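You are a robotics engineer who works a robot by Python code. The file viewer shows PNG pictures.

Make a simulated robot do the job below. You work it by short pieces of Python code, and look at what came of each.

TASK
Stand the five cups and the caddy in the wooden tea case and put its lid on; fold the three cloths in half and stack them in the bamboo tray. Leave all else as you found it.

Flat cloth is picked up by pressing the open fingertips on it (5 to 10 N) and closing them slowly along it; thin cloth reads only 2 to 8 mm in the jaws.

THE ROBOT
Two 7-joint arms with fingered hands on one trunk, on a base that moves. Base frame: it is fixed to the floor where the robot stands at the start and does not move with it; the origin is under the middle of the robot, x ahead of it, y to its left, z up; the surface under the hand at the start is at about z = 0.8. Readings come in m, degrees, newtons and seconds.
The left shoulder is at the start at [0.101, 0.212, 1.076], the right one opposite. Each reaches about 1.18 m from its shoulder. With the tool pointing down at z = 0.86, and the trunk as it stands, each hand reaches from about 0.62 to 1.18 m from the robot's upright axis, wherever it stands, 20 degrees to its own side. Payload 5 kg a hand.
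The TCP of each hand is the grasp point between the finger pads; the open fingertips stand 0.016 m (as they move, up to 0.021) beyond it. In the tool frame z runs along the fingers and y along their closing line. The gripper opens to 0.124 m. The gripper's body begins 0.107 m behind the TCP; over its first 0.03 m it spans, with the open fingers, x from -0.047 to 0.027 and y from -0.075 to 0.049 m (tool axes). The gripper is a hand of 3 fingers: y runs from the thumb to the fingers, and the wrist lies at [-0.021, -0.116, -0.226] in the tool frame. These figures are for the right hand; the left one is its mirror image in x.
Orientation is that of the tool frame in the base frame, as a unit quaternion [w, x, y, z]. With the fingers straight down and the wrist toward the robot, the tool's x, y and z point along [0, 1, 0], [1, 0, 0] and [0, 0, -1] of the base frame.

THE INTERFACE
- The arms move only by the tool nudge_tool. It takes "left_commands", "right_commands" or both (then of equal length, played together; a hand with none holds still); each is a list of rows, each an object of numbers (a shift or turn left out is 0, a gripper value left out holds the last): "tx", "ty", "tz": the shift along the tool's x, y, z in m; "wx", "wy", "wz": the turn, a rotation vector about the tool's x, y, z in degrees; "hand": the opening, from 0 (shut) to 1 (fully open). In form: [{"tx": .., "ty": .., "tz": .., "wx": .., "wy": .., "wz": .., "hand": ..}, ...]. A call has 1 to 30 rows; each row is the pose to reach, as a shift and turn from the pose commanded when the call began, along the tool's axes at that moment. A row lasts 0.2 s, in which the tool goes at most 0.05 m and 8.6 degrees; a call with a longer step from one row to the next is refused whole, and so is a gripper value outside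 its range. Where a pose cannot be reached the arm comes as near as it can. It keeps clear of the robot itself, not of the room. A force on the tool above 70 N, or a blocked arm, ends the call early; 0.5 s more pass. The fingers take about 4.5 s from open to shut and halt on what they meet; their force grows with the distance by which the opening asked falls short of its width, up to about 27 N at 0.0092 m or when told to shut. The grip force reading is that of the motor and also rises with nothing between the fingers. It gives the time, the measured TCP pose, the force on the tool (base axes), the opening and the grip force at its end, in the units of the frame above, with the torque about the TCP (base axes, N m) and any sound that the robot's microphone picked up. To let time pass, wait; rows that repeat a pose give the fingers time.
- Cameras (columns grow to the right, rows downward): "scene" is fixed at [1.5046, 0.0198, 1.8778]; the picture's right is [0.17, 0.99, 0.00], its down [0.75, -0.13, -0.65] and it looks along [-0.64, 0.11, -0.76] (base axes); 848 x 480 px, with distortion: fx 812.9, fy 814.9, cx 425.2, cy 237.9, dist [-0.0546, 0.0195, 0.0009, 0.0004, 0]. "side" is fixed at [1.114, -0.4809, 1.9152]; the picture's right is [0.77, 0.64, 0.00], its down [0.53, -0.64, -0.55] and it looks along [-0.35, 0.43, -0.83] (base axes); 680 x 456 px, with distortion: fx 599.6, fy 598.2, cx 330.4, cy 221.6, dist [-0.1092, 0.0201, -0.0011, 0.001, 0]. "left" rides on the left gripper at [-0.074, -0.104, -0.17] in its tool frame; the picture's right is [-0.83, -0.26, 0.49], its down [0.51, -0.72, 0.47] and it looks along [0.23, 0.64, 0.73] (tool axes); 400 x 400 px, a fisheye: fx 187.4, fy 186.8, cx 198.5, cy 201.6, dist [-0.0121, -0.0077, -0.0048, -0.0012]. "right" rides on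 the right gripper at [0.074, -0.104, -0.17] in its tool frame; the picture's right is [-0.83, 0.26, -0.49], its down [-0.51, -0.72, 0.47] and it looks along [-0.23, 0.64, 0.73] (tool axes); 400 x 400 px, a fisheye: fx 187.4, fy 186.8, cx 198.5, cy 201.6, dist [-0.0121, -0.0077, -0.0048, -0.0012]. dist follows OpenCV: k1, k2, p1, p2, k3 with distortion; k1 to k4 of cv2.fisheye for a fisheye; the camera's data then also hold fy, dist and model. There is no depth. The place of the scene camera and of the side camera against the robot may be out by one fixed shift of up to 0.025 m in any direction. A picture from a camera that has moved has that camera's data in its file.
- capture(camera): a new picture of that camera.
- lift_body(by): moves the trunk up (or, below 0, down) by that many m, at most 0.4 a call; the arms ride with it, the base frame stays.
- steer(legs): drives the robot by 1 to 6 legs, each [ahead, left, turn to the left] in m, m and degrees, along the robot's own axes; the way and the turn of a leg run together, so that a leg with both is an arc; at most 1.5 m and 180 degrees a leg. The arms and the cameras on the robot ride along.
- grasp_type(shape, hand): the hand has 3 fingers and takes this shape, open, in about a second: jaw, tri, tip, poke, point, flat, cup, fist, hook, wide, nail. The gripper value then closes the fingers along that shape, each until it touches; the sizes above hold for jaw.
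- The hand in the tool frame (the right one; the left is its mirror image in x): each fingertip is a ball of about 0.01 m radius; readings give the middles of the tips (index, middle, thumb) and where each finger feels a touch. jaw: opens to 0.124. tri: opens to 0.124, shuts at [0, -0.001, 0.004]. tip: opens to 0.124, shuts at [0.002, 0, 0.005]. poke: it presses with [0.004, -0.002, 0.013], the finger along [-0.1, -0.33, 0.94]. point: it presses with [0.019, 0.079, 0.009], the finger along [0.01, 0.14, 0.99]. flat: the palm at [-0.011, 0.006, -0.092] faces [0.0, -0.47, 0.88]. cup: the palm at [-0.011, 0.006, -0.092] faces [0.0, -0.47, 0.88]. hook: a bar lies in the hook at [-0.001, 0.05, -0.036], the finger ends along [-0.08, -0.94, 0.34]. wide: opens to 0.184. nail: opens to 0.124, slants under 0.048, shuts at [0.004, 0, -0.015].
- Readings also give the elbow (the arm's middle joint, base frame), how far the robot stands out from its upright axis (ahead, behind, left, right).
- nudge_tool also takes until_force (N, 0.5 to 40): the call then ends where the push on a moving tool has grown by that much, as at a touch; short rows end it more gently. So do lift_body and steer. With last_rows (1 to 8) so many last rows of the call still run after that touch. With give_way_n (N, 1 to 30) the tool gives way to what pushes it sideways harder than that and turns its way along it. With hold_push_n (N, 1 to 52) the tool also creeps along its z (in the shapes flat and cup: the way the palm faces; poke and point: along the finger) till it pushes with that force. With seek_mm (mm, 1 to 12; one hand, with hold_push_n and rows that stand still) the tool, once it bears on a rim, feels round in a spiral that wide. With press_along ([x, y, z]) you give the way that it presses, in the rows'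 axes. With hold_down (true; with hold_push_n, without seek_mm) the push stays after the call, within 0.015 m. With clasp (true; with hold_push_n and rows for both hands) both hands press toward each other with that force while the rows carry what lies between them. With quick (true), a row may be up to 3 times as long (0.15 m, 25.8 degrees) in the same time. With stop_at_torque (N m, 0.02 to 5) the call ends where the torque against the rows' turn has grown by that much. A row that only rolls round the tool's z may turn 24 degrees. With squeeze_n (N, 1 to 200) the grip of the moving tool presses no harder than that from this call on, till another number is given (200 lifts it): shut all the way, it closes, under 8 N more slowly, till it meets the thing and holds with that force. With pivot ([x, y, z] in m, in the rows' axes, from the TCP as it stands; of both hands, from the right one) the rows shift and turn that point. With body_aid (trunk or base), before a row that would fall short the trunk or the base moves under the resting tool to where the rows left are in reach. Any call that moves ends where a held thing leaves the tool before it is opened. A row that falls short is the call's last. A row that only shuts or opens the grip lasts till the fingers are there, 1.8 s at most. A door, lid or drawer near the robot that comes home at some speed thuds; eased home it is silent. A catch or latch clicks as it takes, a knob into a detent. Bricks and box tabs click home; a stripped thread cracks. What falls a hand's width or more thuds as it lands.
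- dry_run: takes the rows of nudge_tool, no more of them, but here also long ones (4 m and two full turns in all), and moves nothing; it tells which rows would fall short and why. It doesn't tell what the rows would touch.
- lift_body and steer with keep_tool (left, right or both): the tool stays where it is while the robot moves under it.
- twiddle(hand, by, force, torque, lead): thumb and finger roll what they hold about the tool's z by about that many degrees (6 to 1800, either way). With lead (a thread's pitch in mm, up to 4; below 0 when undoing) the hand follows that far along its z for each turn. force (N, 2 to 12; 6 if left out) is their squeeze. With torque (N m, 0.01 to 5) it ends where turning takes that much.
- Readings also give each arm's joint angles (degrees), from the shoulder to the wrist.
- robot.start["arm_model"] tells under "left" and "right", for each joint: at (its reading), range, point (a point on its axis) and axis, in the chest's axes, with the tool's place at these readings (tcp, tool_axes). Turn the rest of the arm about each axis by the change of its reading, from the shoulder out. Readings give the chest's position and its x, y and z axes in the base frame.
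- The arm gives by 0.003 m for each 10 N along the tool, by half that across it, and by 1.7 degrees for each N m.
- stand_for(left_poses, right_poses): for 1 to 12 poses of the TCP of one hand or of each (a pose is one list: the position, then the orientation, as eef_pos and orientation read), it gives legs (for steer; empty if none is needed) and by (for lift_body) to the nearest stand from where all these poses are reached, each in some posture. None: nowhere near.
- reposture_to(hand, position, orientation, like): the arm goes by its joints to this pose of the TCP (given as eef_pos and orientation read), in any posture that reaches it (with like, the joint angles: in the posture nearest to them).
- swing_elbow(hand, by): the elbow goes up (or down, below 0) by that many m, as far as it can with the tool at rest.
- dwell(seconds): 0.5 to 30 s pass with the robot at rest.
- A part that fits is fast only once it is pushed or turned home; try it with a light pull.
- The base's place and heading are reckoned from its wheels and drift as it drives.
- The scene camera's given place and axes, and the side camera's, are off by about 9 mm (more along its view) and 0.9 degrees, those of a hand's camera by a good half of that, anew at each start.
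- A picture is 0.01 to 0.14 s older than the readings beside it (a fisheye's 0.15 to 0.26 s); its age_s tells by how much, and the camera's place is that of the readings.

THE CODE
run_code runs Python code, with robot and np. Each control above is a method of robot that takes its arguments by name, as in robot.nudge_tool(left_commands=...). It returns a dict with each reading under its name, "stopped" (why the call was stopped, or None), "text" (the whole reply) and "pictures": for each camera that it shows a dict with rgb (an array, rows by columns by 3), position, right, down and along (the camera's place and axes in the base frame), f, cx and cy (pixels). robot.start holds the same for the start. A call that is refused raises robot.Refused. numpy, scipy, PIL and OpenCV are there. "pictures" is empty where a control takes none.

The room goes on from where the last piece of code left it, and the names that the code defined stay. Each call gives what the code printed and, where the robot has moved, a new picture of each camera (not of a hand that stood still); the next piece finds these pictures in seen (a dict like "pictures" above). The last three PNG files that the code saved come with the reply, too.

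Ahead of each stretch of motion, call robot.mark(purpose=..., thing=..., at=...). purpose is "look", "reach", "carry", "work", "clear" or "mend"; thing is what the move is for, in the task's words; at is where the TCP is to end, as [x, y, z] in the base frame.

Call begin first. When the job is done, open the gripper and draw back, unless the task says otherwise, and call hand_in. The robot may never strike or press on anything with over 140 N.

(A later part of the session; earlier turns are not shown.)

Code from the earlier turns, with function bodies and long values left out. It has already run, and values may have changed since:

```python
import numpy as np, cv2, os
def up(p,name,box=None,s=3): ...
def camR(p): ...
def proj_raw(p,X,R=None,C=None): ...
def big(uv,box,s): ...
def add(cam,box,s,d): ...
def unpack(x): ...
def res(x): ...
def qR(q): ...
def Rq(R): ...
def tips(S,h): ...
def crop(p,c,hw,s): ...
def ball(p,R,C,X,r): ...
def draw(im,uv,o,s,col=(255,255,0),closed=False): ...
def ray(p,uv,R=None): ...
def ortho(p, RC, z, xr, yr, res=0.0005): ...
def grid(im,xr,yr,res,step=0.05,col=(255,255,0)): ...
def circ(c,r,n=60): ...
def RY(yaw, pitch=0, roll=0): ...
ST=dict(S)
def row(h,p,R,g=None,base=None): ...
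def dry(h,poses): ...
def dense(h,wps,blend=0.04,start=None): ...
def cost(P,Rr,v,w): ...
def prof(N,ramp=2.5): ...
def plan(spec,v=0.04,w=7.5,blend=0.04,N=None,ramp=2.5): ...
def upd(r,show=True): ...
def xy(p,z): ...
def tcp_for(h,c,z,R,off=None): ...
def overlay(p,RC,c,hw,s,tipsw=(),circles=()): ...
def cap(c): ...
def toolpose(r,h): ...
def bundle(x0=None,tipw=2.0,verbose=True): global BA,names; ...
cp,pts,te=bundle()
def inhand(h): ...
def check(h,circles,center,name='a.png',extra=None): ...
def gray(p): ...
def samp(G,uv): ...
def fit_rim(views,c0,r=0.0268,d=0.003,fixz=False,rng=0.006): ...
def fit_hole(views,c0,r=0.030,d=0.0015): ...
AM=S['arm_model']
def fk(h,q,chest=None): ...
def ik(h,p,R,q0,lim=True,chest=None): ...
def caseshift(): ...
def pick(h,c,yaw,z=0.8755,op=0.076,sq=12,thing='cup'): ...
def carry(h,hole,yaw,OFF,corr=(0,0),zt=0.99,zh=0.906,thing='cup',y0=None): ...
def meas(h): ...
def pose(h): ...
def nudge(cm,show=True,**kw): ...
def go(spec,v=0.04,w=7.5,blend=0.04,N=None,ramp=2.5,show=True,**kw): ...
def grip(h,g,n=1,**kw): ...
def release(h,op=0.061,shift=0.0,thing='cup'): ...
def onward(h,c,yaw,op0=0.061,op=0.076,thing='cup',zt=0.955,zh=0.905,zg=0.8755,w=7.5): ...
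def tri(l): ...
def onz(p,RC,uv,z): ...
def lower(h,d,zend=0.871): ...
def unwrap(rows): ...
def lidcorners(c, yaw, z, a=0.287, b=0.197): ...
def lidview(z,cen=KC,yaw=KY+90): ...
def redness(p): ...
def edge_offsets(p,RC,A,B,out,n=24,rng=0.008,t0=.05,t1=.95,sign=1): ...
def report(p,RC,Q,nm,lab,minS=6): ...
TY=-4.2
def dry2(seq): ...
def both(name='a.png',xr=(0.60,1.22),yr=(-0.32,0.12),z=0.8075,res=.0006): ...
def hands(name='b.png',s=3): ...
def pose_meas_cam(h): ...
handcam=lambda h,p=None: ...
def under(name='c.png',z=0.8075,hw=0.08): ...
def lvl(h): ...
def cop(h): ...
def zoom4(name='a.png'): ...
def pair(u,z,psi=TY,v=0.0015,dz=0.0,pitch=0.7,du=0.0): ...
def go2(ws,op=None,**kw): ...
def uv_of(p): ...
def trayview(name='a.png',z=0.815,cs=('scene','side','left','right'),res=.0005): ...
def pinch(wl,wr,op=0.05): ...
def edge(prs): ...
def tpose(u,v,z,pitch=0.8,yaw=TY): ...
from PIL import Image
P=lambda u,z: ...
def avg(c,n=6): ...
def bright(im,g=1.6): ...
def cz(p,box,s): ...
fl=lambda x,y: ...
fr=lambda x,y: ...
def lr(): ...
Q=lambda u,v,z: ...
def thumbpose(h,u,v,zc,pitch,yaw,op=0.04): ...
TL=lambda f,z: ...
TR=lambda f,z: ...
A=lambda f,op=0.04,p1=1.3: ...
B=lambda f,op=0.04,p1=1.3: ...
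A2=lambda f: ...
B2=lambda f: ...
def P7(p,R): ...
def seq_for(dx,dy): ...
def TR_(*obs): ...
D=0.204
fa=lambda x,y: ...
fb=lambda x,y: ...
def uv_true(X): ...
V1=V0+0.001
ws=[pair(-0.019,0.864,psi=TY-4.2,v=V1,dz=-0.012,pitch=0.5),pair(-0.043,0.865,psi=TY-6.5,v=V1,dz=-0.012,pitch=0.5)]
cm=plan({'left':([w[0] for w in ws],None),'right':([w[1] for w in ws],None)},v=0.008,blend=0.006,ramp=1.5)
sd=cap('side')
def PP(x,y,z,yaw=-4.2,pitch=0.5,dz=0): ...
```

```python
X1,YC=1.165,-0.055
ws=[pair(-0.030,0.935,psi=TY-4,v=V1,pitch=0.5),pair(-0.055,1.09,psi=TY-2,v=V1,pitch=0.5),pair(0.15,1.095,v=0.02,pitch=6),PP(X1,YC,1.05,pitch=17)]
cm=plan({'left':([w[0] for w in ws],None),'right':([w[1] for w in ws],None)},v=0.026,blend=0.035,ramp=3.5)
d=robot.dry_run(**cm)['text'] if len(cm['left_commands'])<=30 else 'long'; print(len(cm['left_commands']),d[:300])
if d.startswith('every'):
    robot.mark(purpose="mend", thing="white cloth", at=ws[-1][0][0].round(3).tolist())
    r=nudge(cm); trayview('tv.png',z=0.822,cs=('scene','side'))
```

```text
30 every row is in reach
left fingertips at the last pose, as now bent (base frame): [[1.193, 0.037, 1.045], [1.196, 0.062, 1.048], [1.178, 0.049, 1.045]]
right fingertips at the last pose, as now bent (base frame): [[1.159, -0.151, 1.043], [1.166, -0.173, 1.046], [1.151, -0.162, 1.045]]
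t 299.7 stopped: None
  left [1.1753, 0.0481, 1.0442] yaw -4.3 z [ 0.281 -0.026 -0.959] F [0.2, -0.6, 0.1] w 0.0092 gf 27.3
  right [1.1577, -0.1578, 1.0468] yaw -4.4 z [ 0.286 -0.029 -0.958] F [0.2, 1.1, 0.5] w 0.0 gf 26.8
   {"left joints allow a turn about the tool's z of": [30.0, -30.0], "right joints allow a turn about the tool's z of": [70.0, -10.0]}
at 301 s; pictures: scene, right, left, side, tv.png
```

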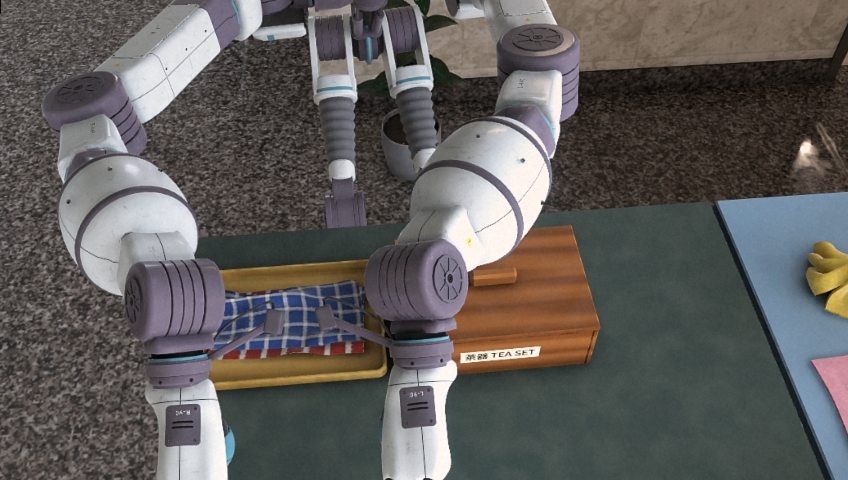

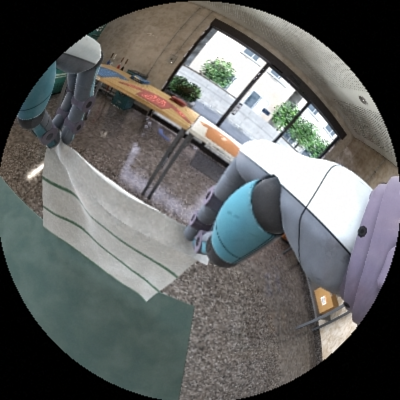

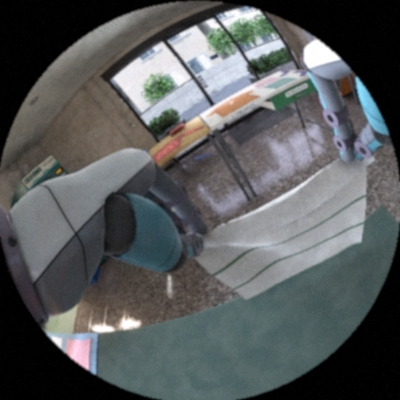

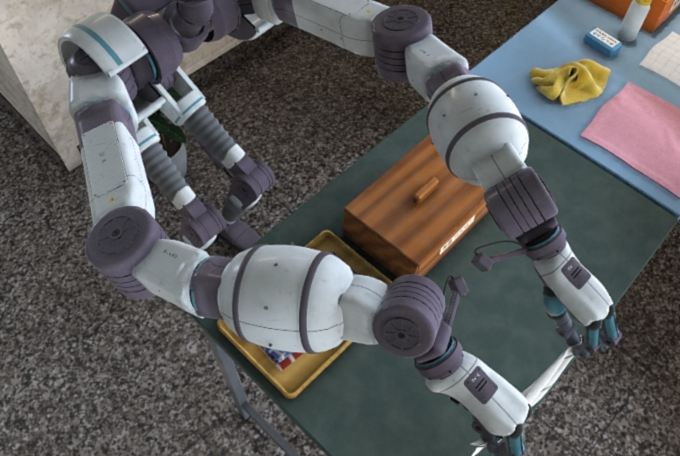

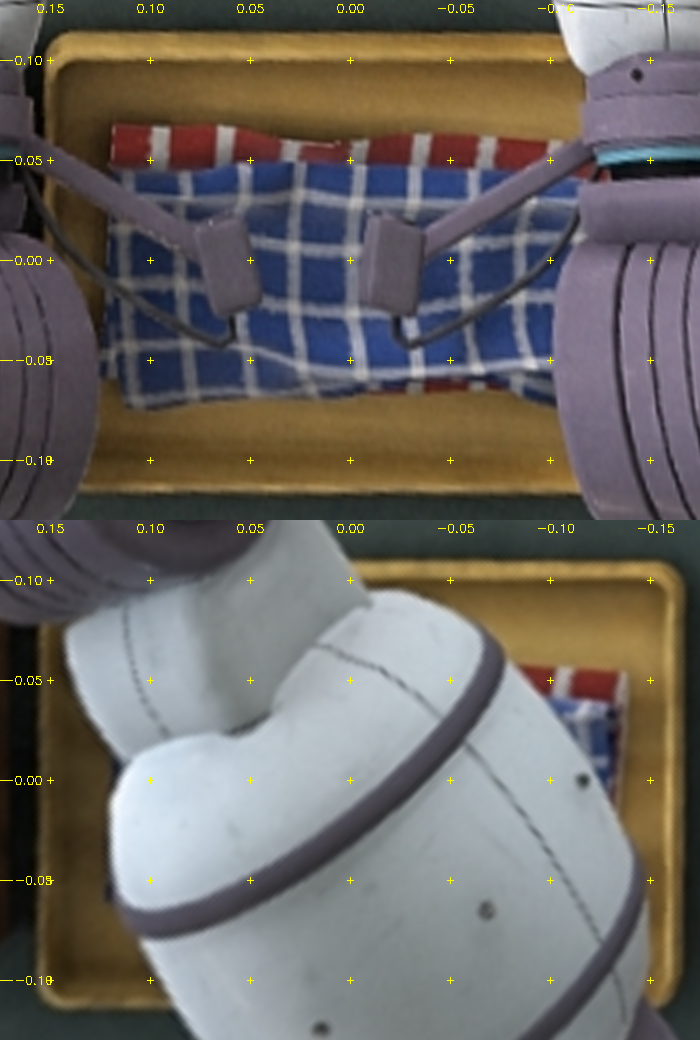

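```python
D=0.202
ws=[PP(1.152,YC,1.030,pitch=16),PP(1.122,YC,1.010,pitch=13),PP(0.945,YC,0.853,pitch=1.5),PP(0.948,YC,0.830,pitch=0.5)]
cm=plan({'left':([w[0] for w in ws],None),'right':([w[1] for w in ws],None)},v=0.014,blend=0.012,ramp=2.5)
d=robot.dry_run(**cm)['text']; print(len(cm['left_commands']),d[:300])
if d.startswith('every'):
    robot.mark(purpose="mend", thing="white cloth", at=ws[-1][0][0].round(3).tolist())
    r=nudge(cm)
    def tableview(name='c.png',xr=(0.87,1.21),yr=(-0.22,0.12),z=0.8085,cs=('scene','side','left','right')):
        ims=[]
        for c in cs:
            p,RC=(cap(c),cp[c]) if c in('scene','side') else handcam(c)
            ims.append(grid(ortho(p,RC,z,xr,yr,.0005),xr,yr,.0005,.02))
        Image.fromarray(np.vstack([np.hstack(ims[:2]),np.hstack(ims[2:])]) if len(ims)==4 else np.hstack(ims)).save(name)
    tableview()
```

```text
25 every row is in reach
left fingertips at the last pose, as now bent (base frame): [[0.973, 0.035, 0.826], [0.977, 0.06, 0.828], [0.959, 0.046, 0.829]]
right fingertips at the last pose, as now bent (base frame): [[0.94, -0.149, 0.823], [0.948, -0.172, 0.824], [0.933, -0.161, 0.827]]
t 306.6 stopped: None
  left [0.9554, 0.0449, 0.8291] yaw -4.1 z [ 0.01   0.004 -1.   ] F [0.1, -0.3, 0.4] w 0.0092 gf 26.9
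  right [0.9398, -0.1563, 0.8271] yaw -4.5 z [ 0.007  0.001 -1.   ] F [0.0, 0.7, 1.1] w 0.0 gf 26.6
   {"left joints allow a turn about the tool's z of": [130.0, -110.0], "right joints allow a turn about the tool's z of": [320.0, -30.0]}
at 307 s; pictures: scene, right, left, side, c.png
```

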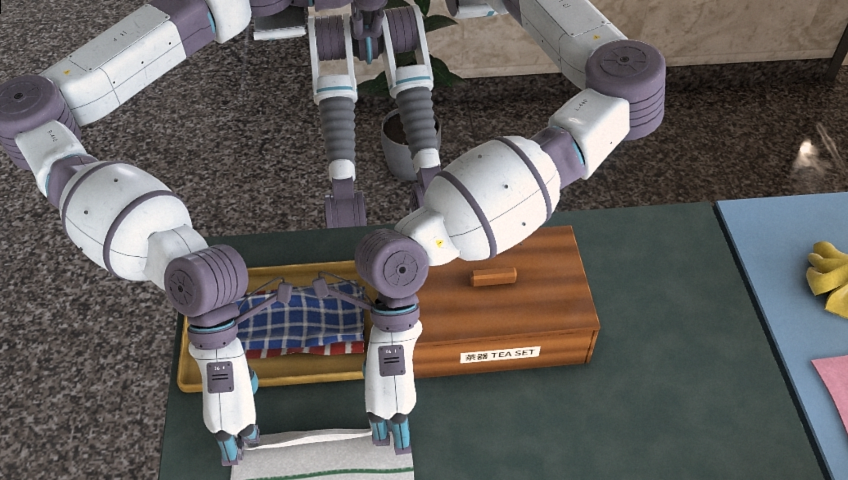

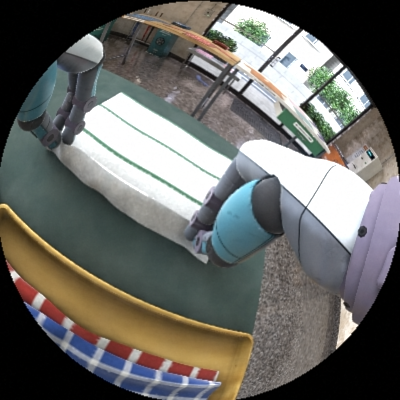

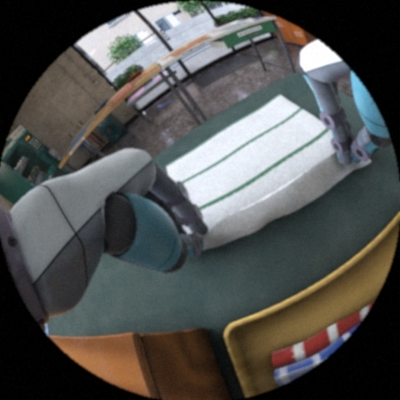

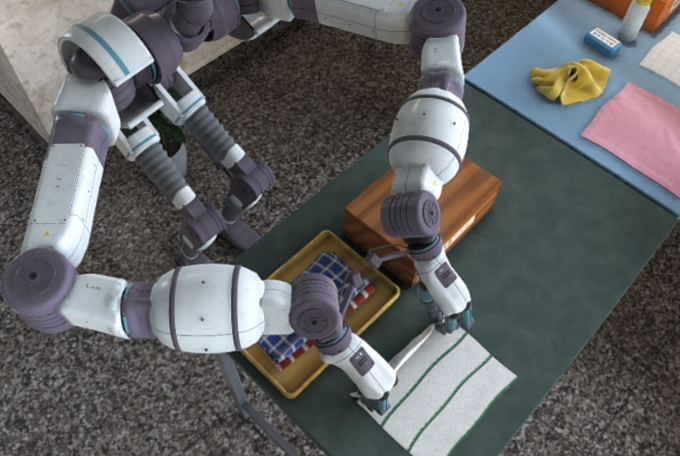

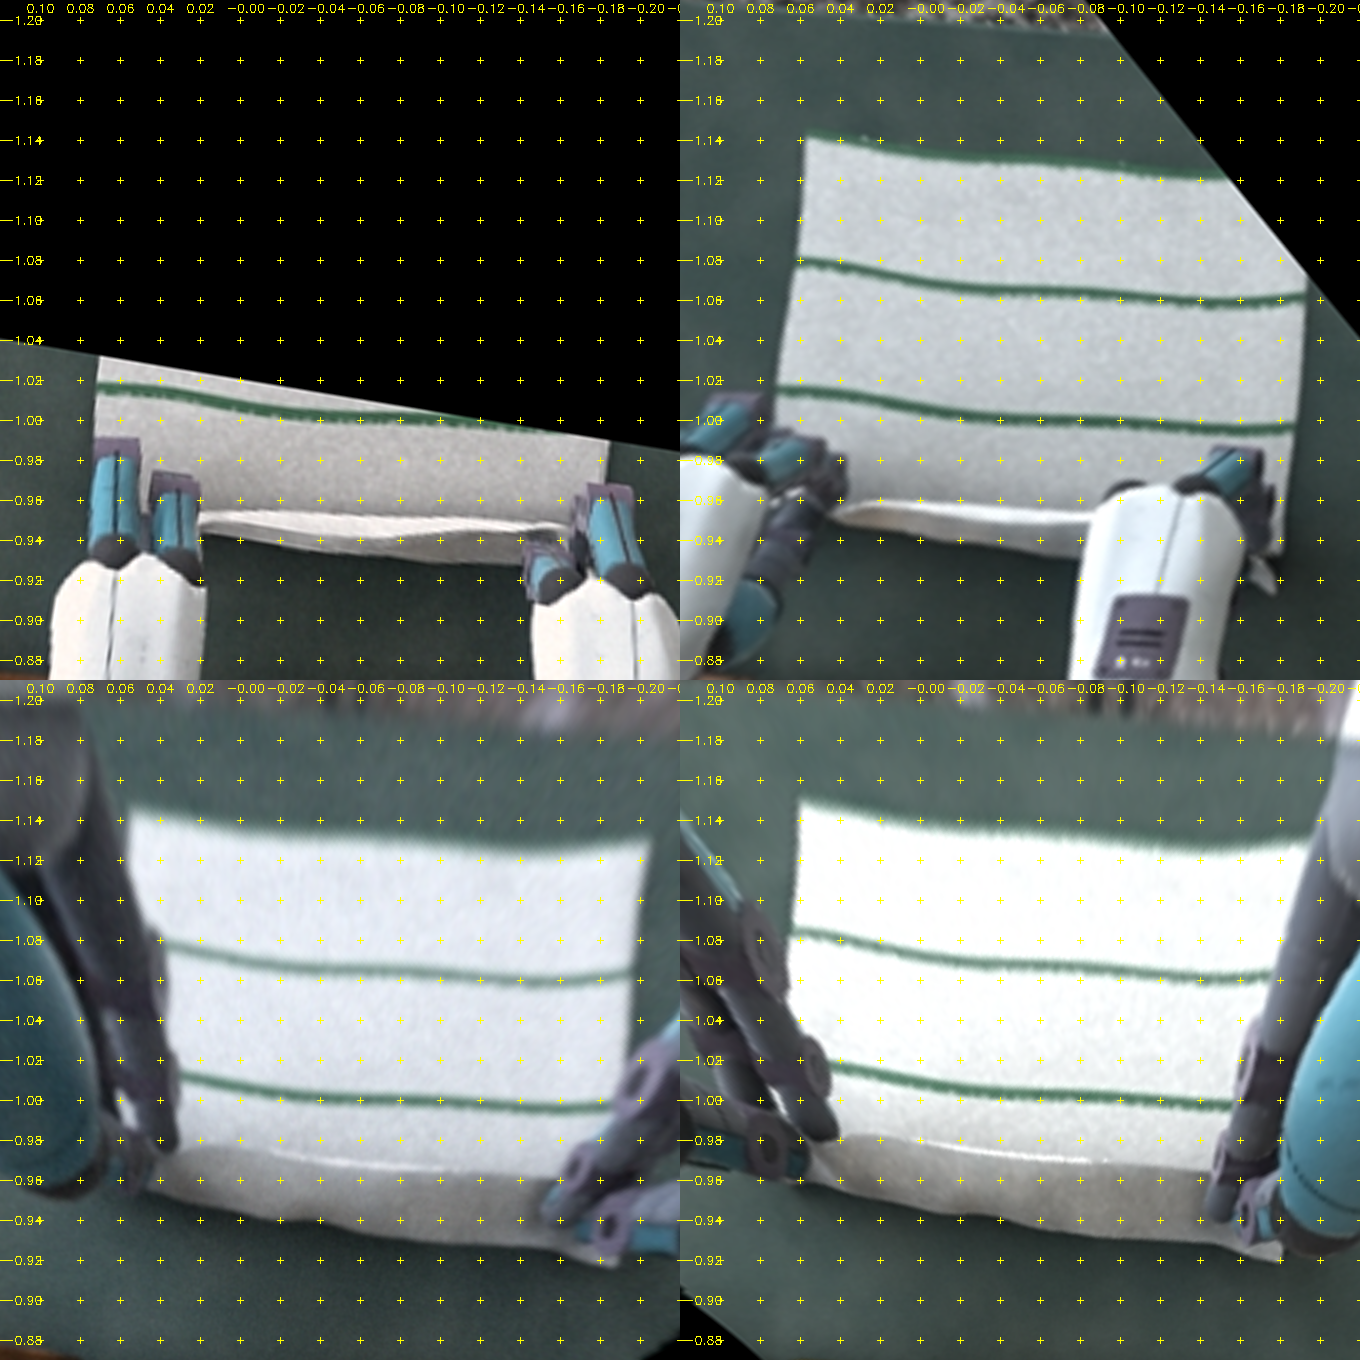

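```python
robot.mark(purpose="mend", thing="white cloth", at=[1.015,0.044,0.845])
a,b=PP(0.936,YC,0.836)
r=nudge({'left_commands':[row('left',*PP(0.941,YC,0.836)[0],0.0),row('left',*a,0.0),row('left',*a,0.046/0.124)],
         'right_commands':[row('right',*PP(0.941,YC,0.836)[1],0.0),row('right',*b,0.0),row('right',*b,0.046/0.124)]})
if min(ST['left_grip_width'],ST['right_grip_width'])<0.04:
    r=nudge({'left_commands':[dict(hand=0.046/0.124)],'right_commands':[dict(hand=0.046/0.124)]})
Rw=RY(-4.8,0.5)
WL=np.array([1.014,0.043]); WR=np.array([0.997,-0.158])
a,b=PP(0.940,YC,0.875)
sp={'left':([a,(np.array([*WL,0.872]),Rw),(np.array([*WL,0.848]),Rw)],0.046),'right':([b,(np.array([*WR,0.872]),Rw),(np.array([*WR,0.848]),Rw)],0.046)}
r=go(sp,v=0.018,blend=0.015,ramp=2)
if r['stopped']: r=go(sp,v=0.018,blend=0.015,ramp=2)
tableview('t.png'); under('c.png',z=0.808)
```

```text
t 308.1 stopped: None
  left [0.9437, 0.0449, 0.8355] yaw -4.1 z [ 0.01   0.004 -1.   ] F [0.2, -0.1, -0.1] w 0.0462 gf 0.1
  right [0.9279, -0.1566, 0.8328] yaw -4.5 z [ 0.007  0.001 -1.   ] F [-0.1, 0.5, 0.8] w 0.0436 gf 0.0
   {"left joints allow a turn about the tool's z of": [140.0, -120.0], "right joints allow a turn about the tool's z of": [320.0, -30.0]}
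t 310.4 stopped: None
  left [1.0143, 0.0423, 0.8482] yaw -4.6 z [ 0.011 -0.003 -1.   ] F [0.2, 0.0, -0.1] w 0.0462 gf 0.0
  right [0.9962, -0.1587, 0.8447] yaw -4.9 z [ 0.004 -0.007 -1.   ] F [-0.3, 0.3, 0.6] w 0.0439 gf 0.0
   {"left joints allow a turn about the tool's z of": [100.0, -90.0], "right joints allow a turn about the tool's z of": [140.0, -20.0]}
at 310 s; pictures: scene, right, left, side, t.png, c.png
```

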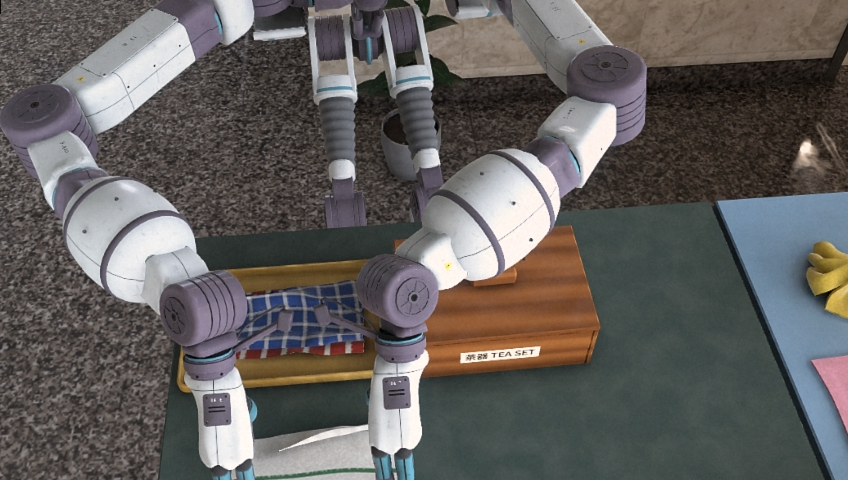

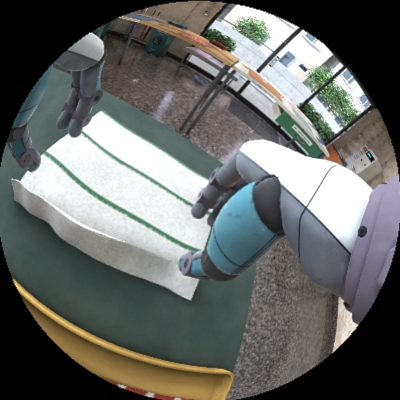

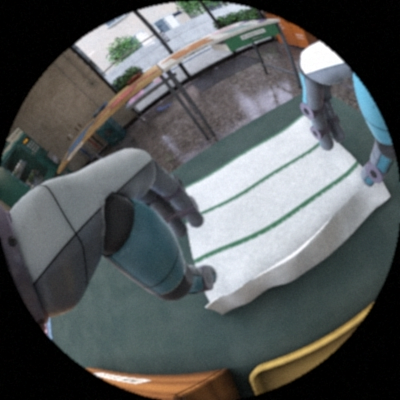

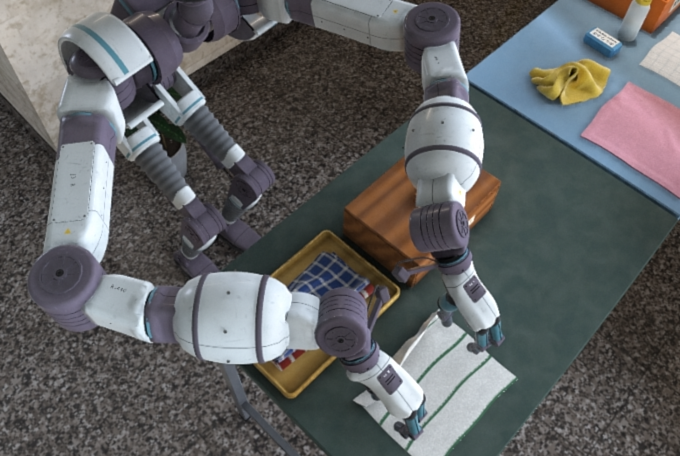

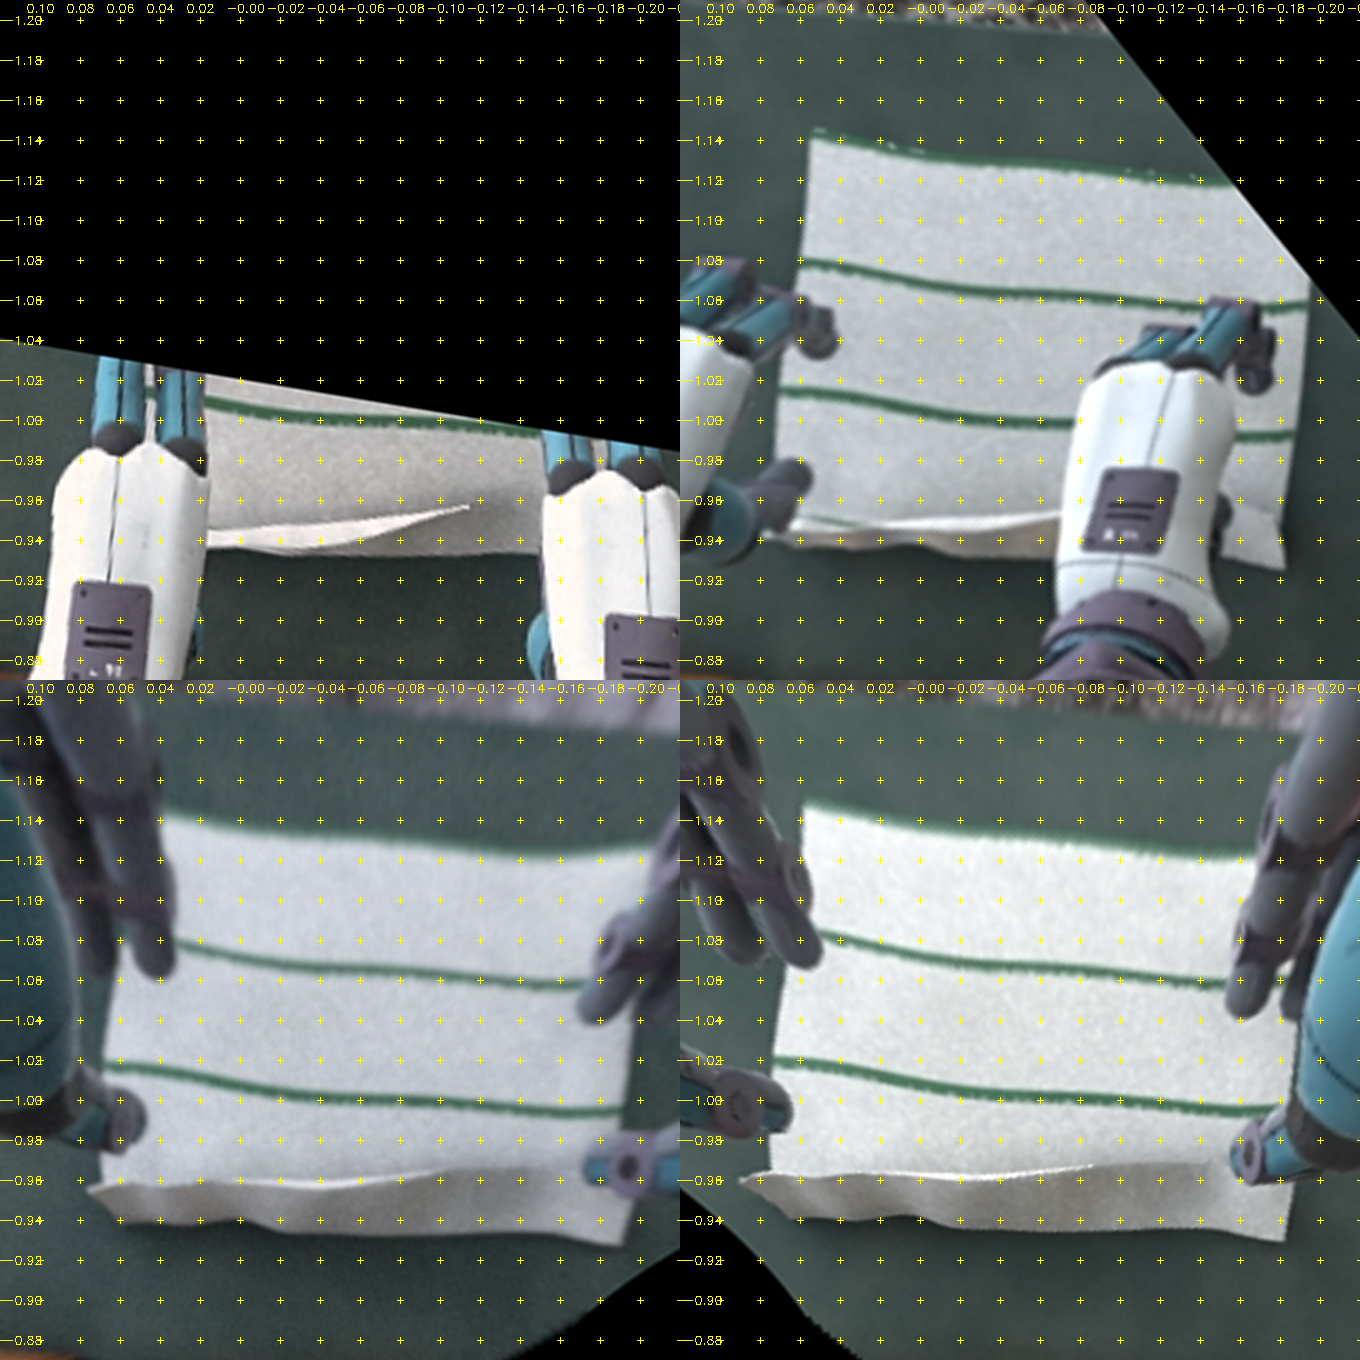

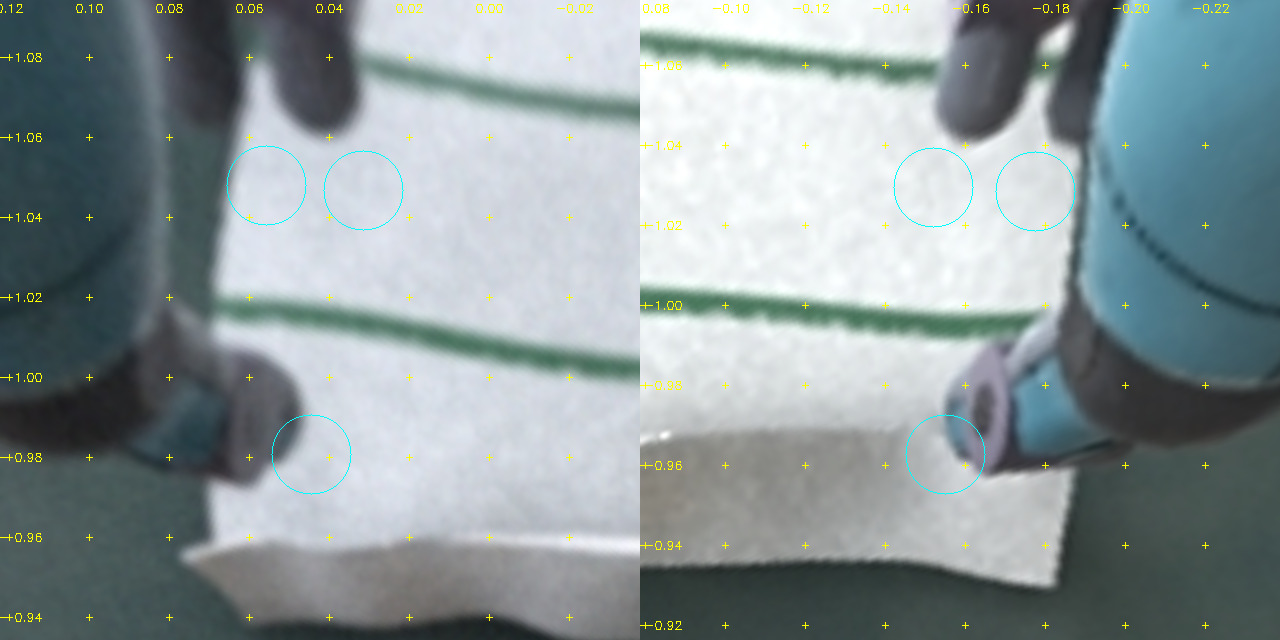

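```python
Rs=RY(-4.8,0.0)
P0=np.array([0.9735,-0.158])
robot.mark(purpose="mend", thing="white cloth", at=[0.948,-0.156,0.823])
r=go({'right':([(np.array([*P0,0.845]),Rs),(np.array([*P0,0.8255]),Rs)],0.036)},v=0.010,blend=0.008,ramp=1.5)
print(cop('right'))
under('c.png',z=0.808)
```

```text
t 311.9 stopped: None
  left [1.0143, 0.0422, 0.848] yaw -4.6 z [ 0.011 -0.003 -1.   ] F [0.1, 0.0, -0.1] w 0.0462 gf 0.2
  right [0.9729, -0.1587, 0.823] yaw -4.9 z [-0.003 -0.006 -1.   ] F [-0.3, 0.4, 1.3] w 0.0356 gf 0.2
   {"right joints allow a turn about the tool's z of": [40.0, -30.0]}
-0.0273
at 312 s; pictures: scene, right, side, c.png
```

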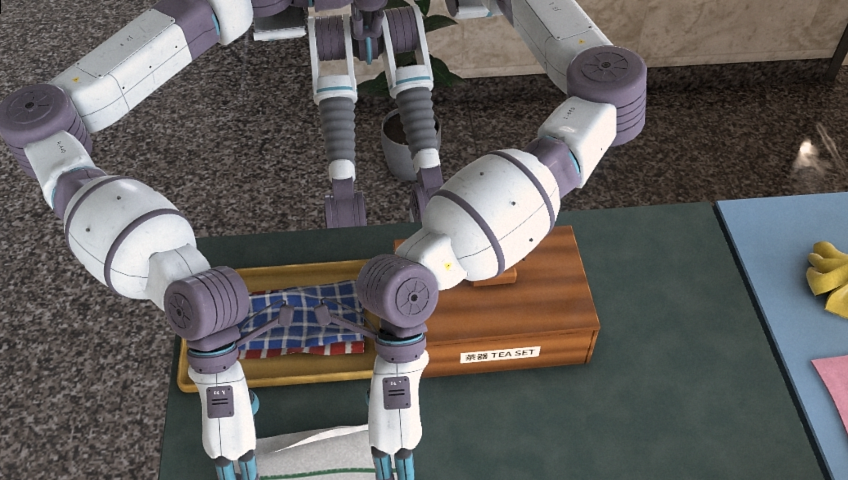

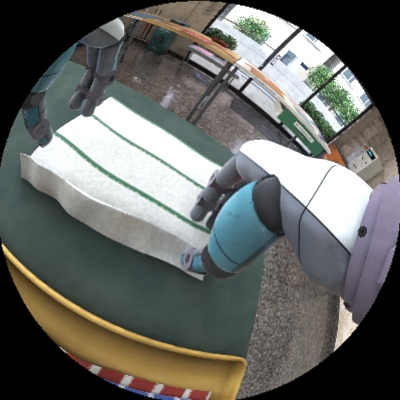

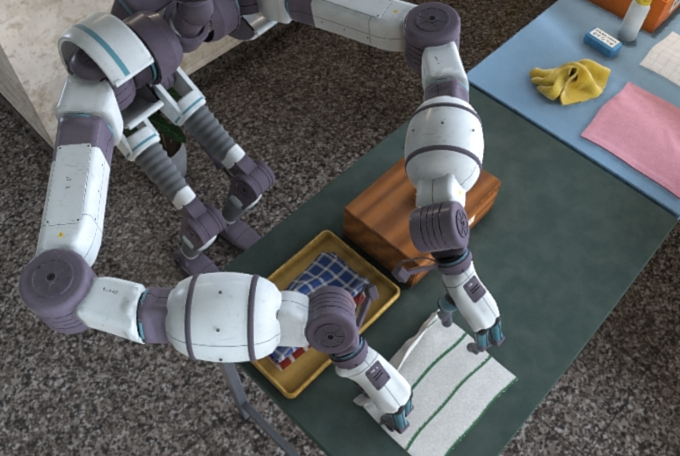

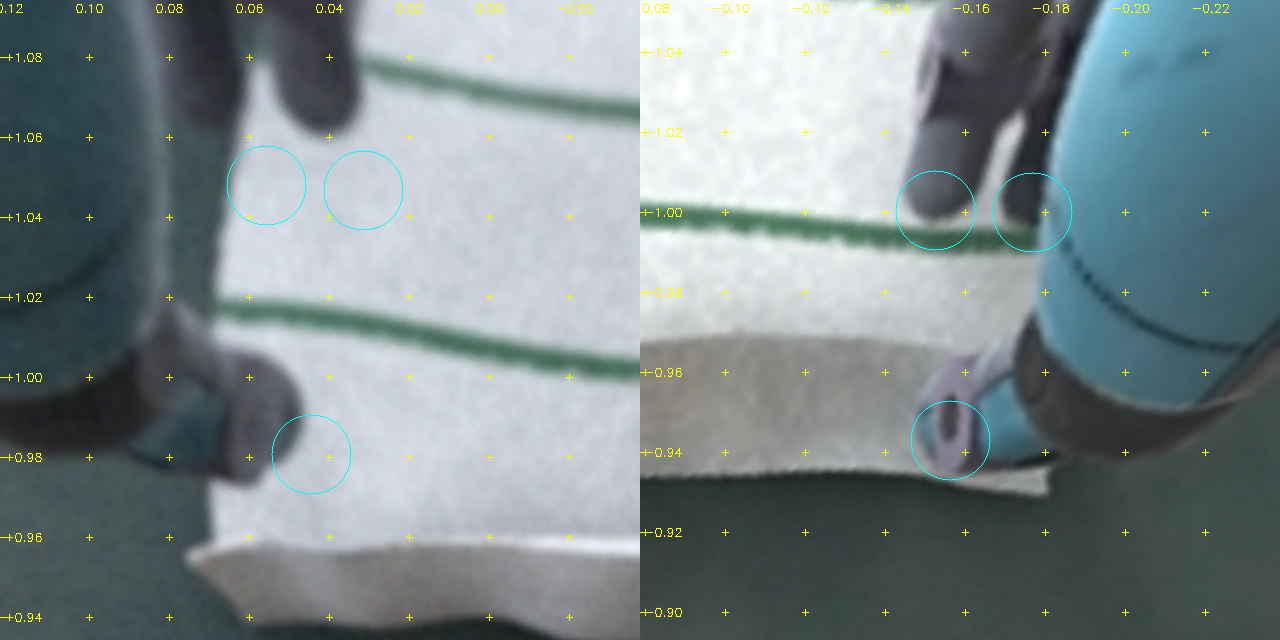

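```python
import inspect
print(meas('left'), meas('right'))
print(pose('left'), pose('right'))
tableview('tv.png')
lr()
```

```text
(array([1.0143, 0.0422, 0.848 ]), array([[ 0.08056159,  0.99668681,  0.01119064],
       [ 0.99674681, -0.08052959, -0.00328219],
       [-0.00237014,  0.01141865, -0.999932  ]])) (array([ 0.9729, -0.1587,  0.823 ]), array([[ 0.08617164,  0.99627558, -0.00306952],
       [ 0.99626358, -0.08618764, -0.00552914],
       [-0.00577311, -0.0025816 , -0.99998   ]]))
(array([1.01400327, 0.04299621, 0.84799602]), array([[ 8.36779246e-02,  9.96454909e-01,  8.69589854e-03],
       [ 9.96492852e-01, -8.36747378e-02, -7.30291458e-04],
       [-7.54785087e-08,  8.72651001e-03, -9.99961923e-01]])) (array([ 0.97349707, -0.15800356,  0.82550433]), array([[ 8.36779047e-02,  9.96492854e-01,  6.23917963e-08],
       [ 9.96492854e-01, -8.36779047e-02, -8.22609554e-08],
       [-7.67516395e-08,  6.90564035e-08, -1.00000000e+00]]))
at 312 s; pictures: tv.png, l.png, r.png
```

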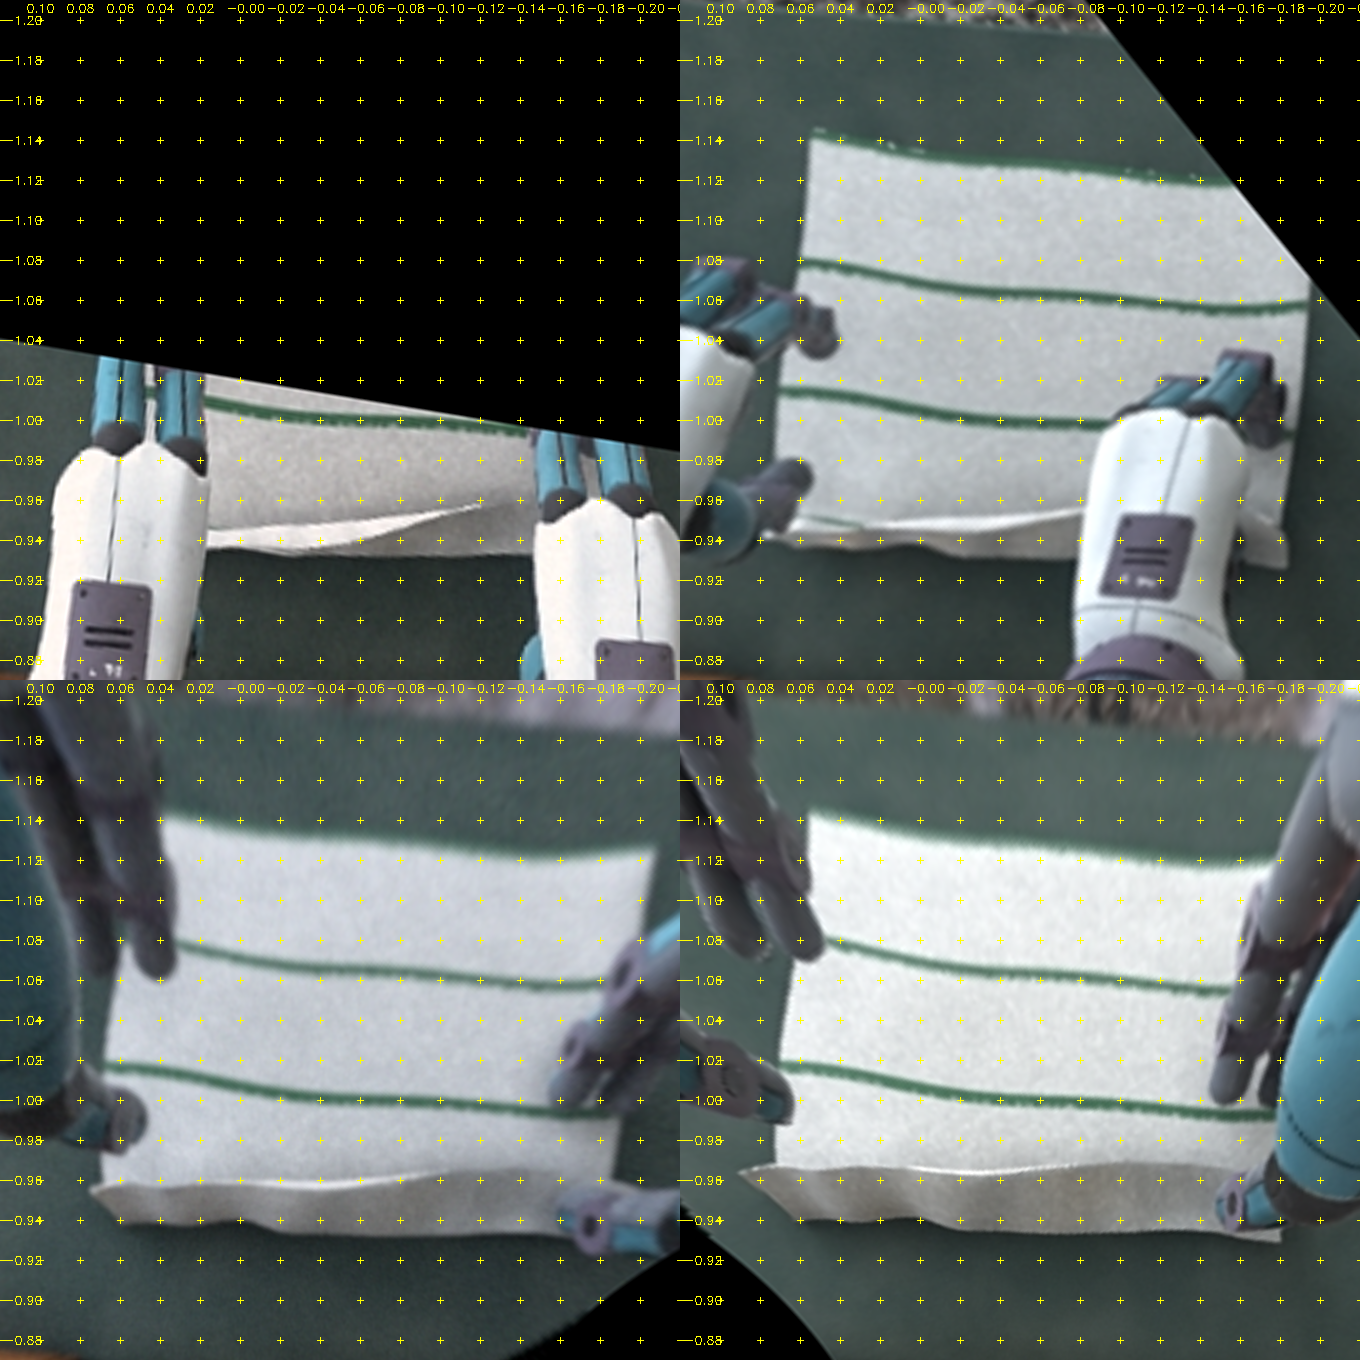

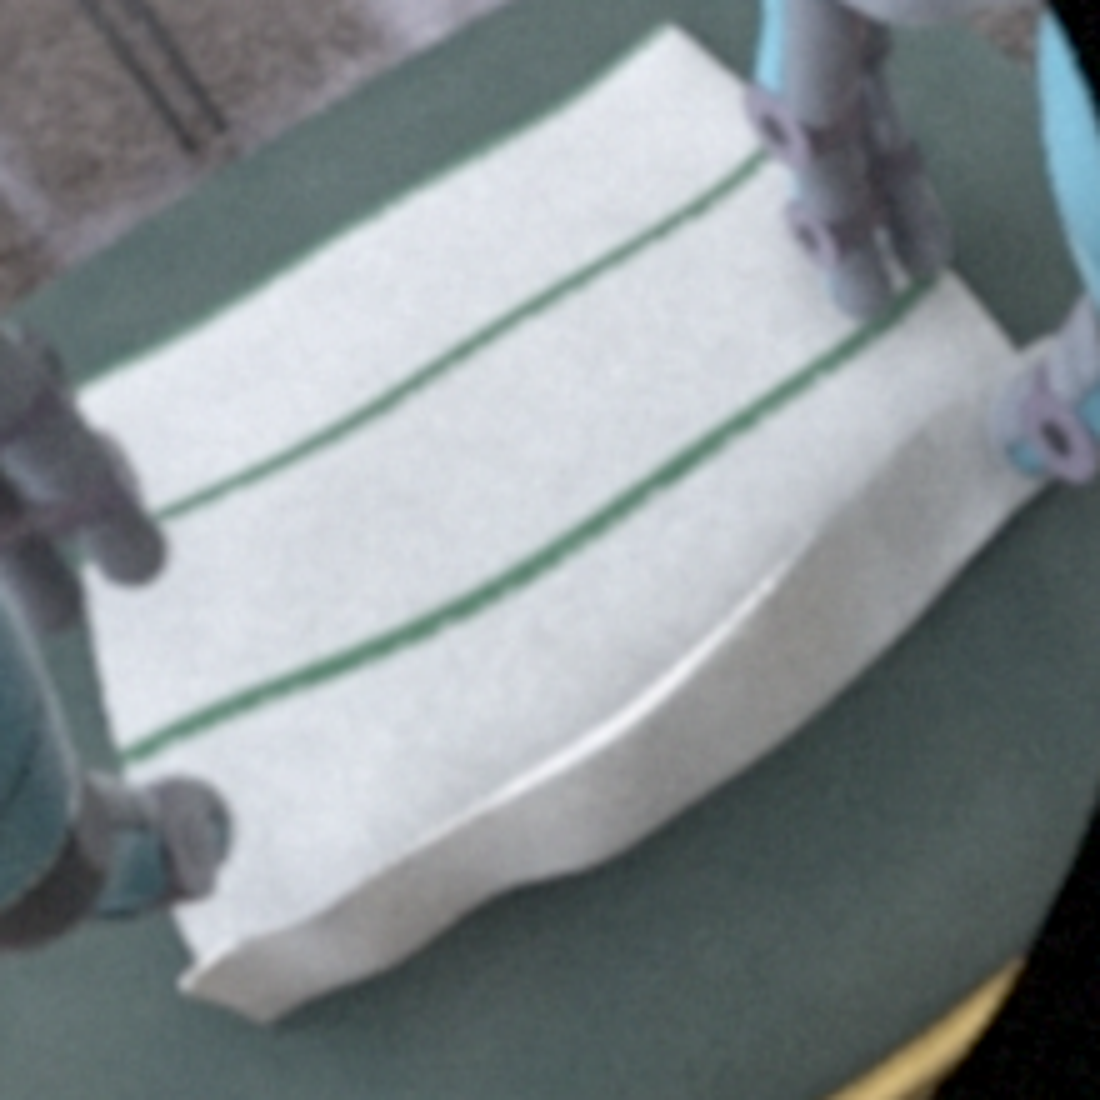

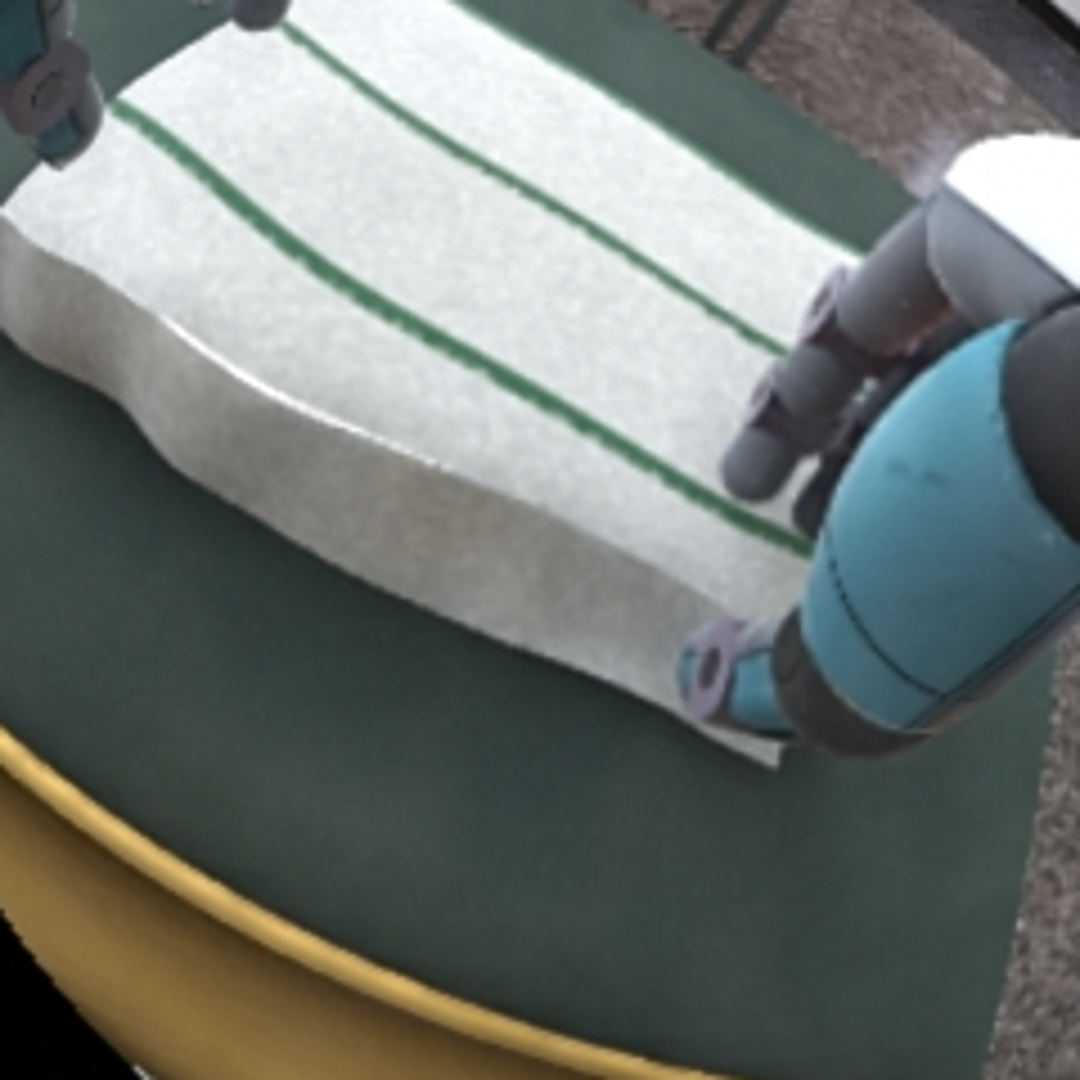

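```python
robot.mark(purpose='mend',thing='white cloth: draw out the pleat',at=[0.949,-0.156,0.821])
rows=[dict(ty=-0.002*i,wx=0.4*min(1,i/3),hand=(0.036+0.004*i)/0.124) for i in range(1,13)]
r=nudge({'right_commands':rows},hold_push_n=3.5)
print(cop('right'), tips(ST,'right'))
tableview('tv.png',xr=(0.84,1.18)); lr()
```

```text
t 314.8 stopped: None
  left [1.0139, 0.0422, 0.8485] yaw -4.6 z [ 0.014 -0.003 -1.   ] F [0.1, -0.1, 0.0] w 0.0462 gf 0.0
  right [0.9482, -0.1569, 0.8217] yaw -4.9 z [-0.009 -0.005 -1.   ] F [-1.9, 0.3, 3.6] w 0.0848 gf 0.1
   {'right_touch': [None, [-0.0097, 0.0564, 0.0156], None], "right joints allow a turn about the tool's z of": [50.0, -30.0]}
0.0468 [[ 0.99996531 -0.15207473  0.81622279]
 [ 1.00143812 -0.17799712  0.81644696]
 [ 0.89652349 -0.15285543  0.81792907]]
at 315 s; pictures: scene, right, side, tv.png, l.png, r.png
```

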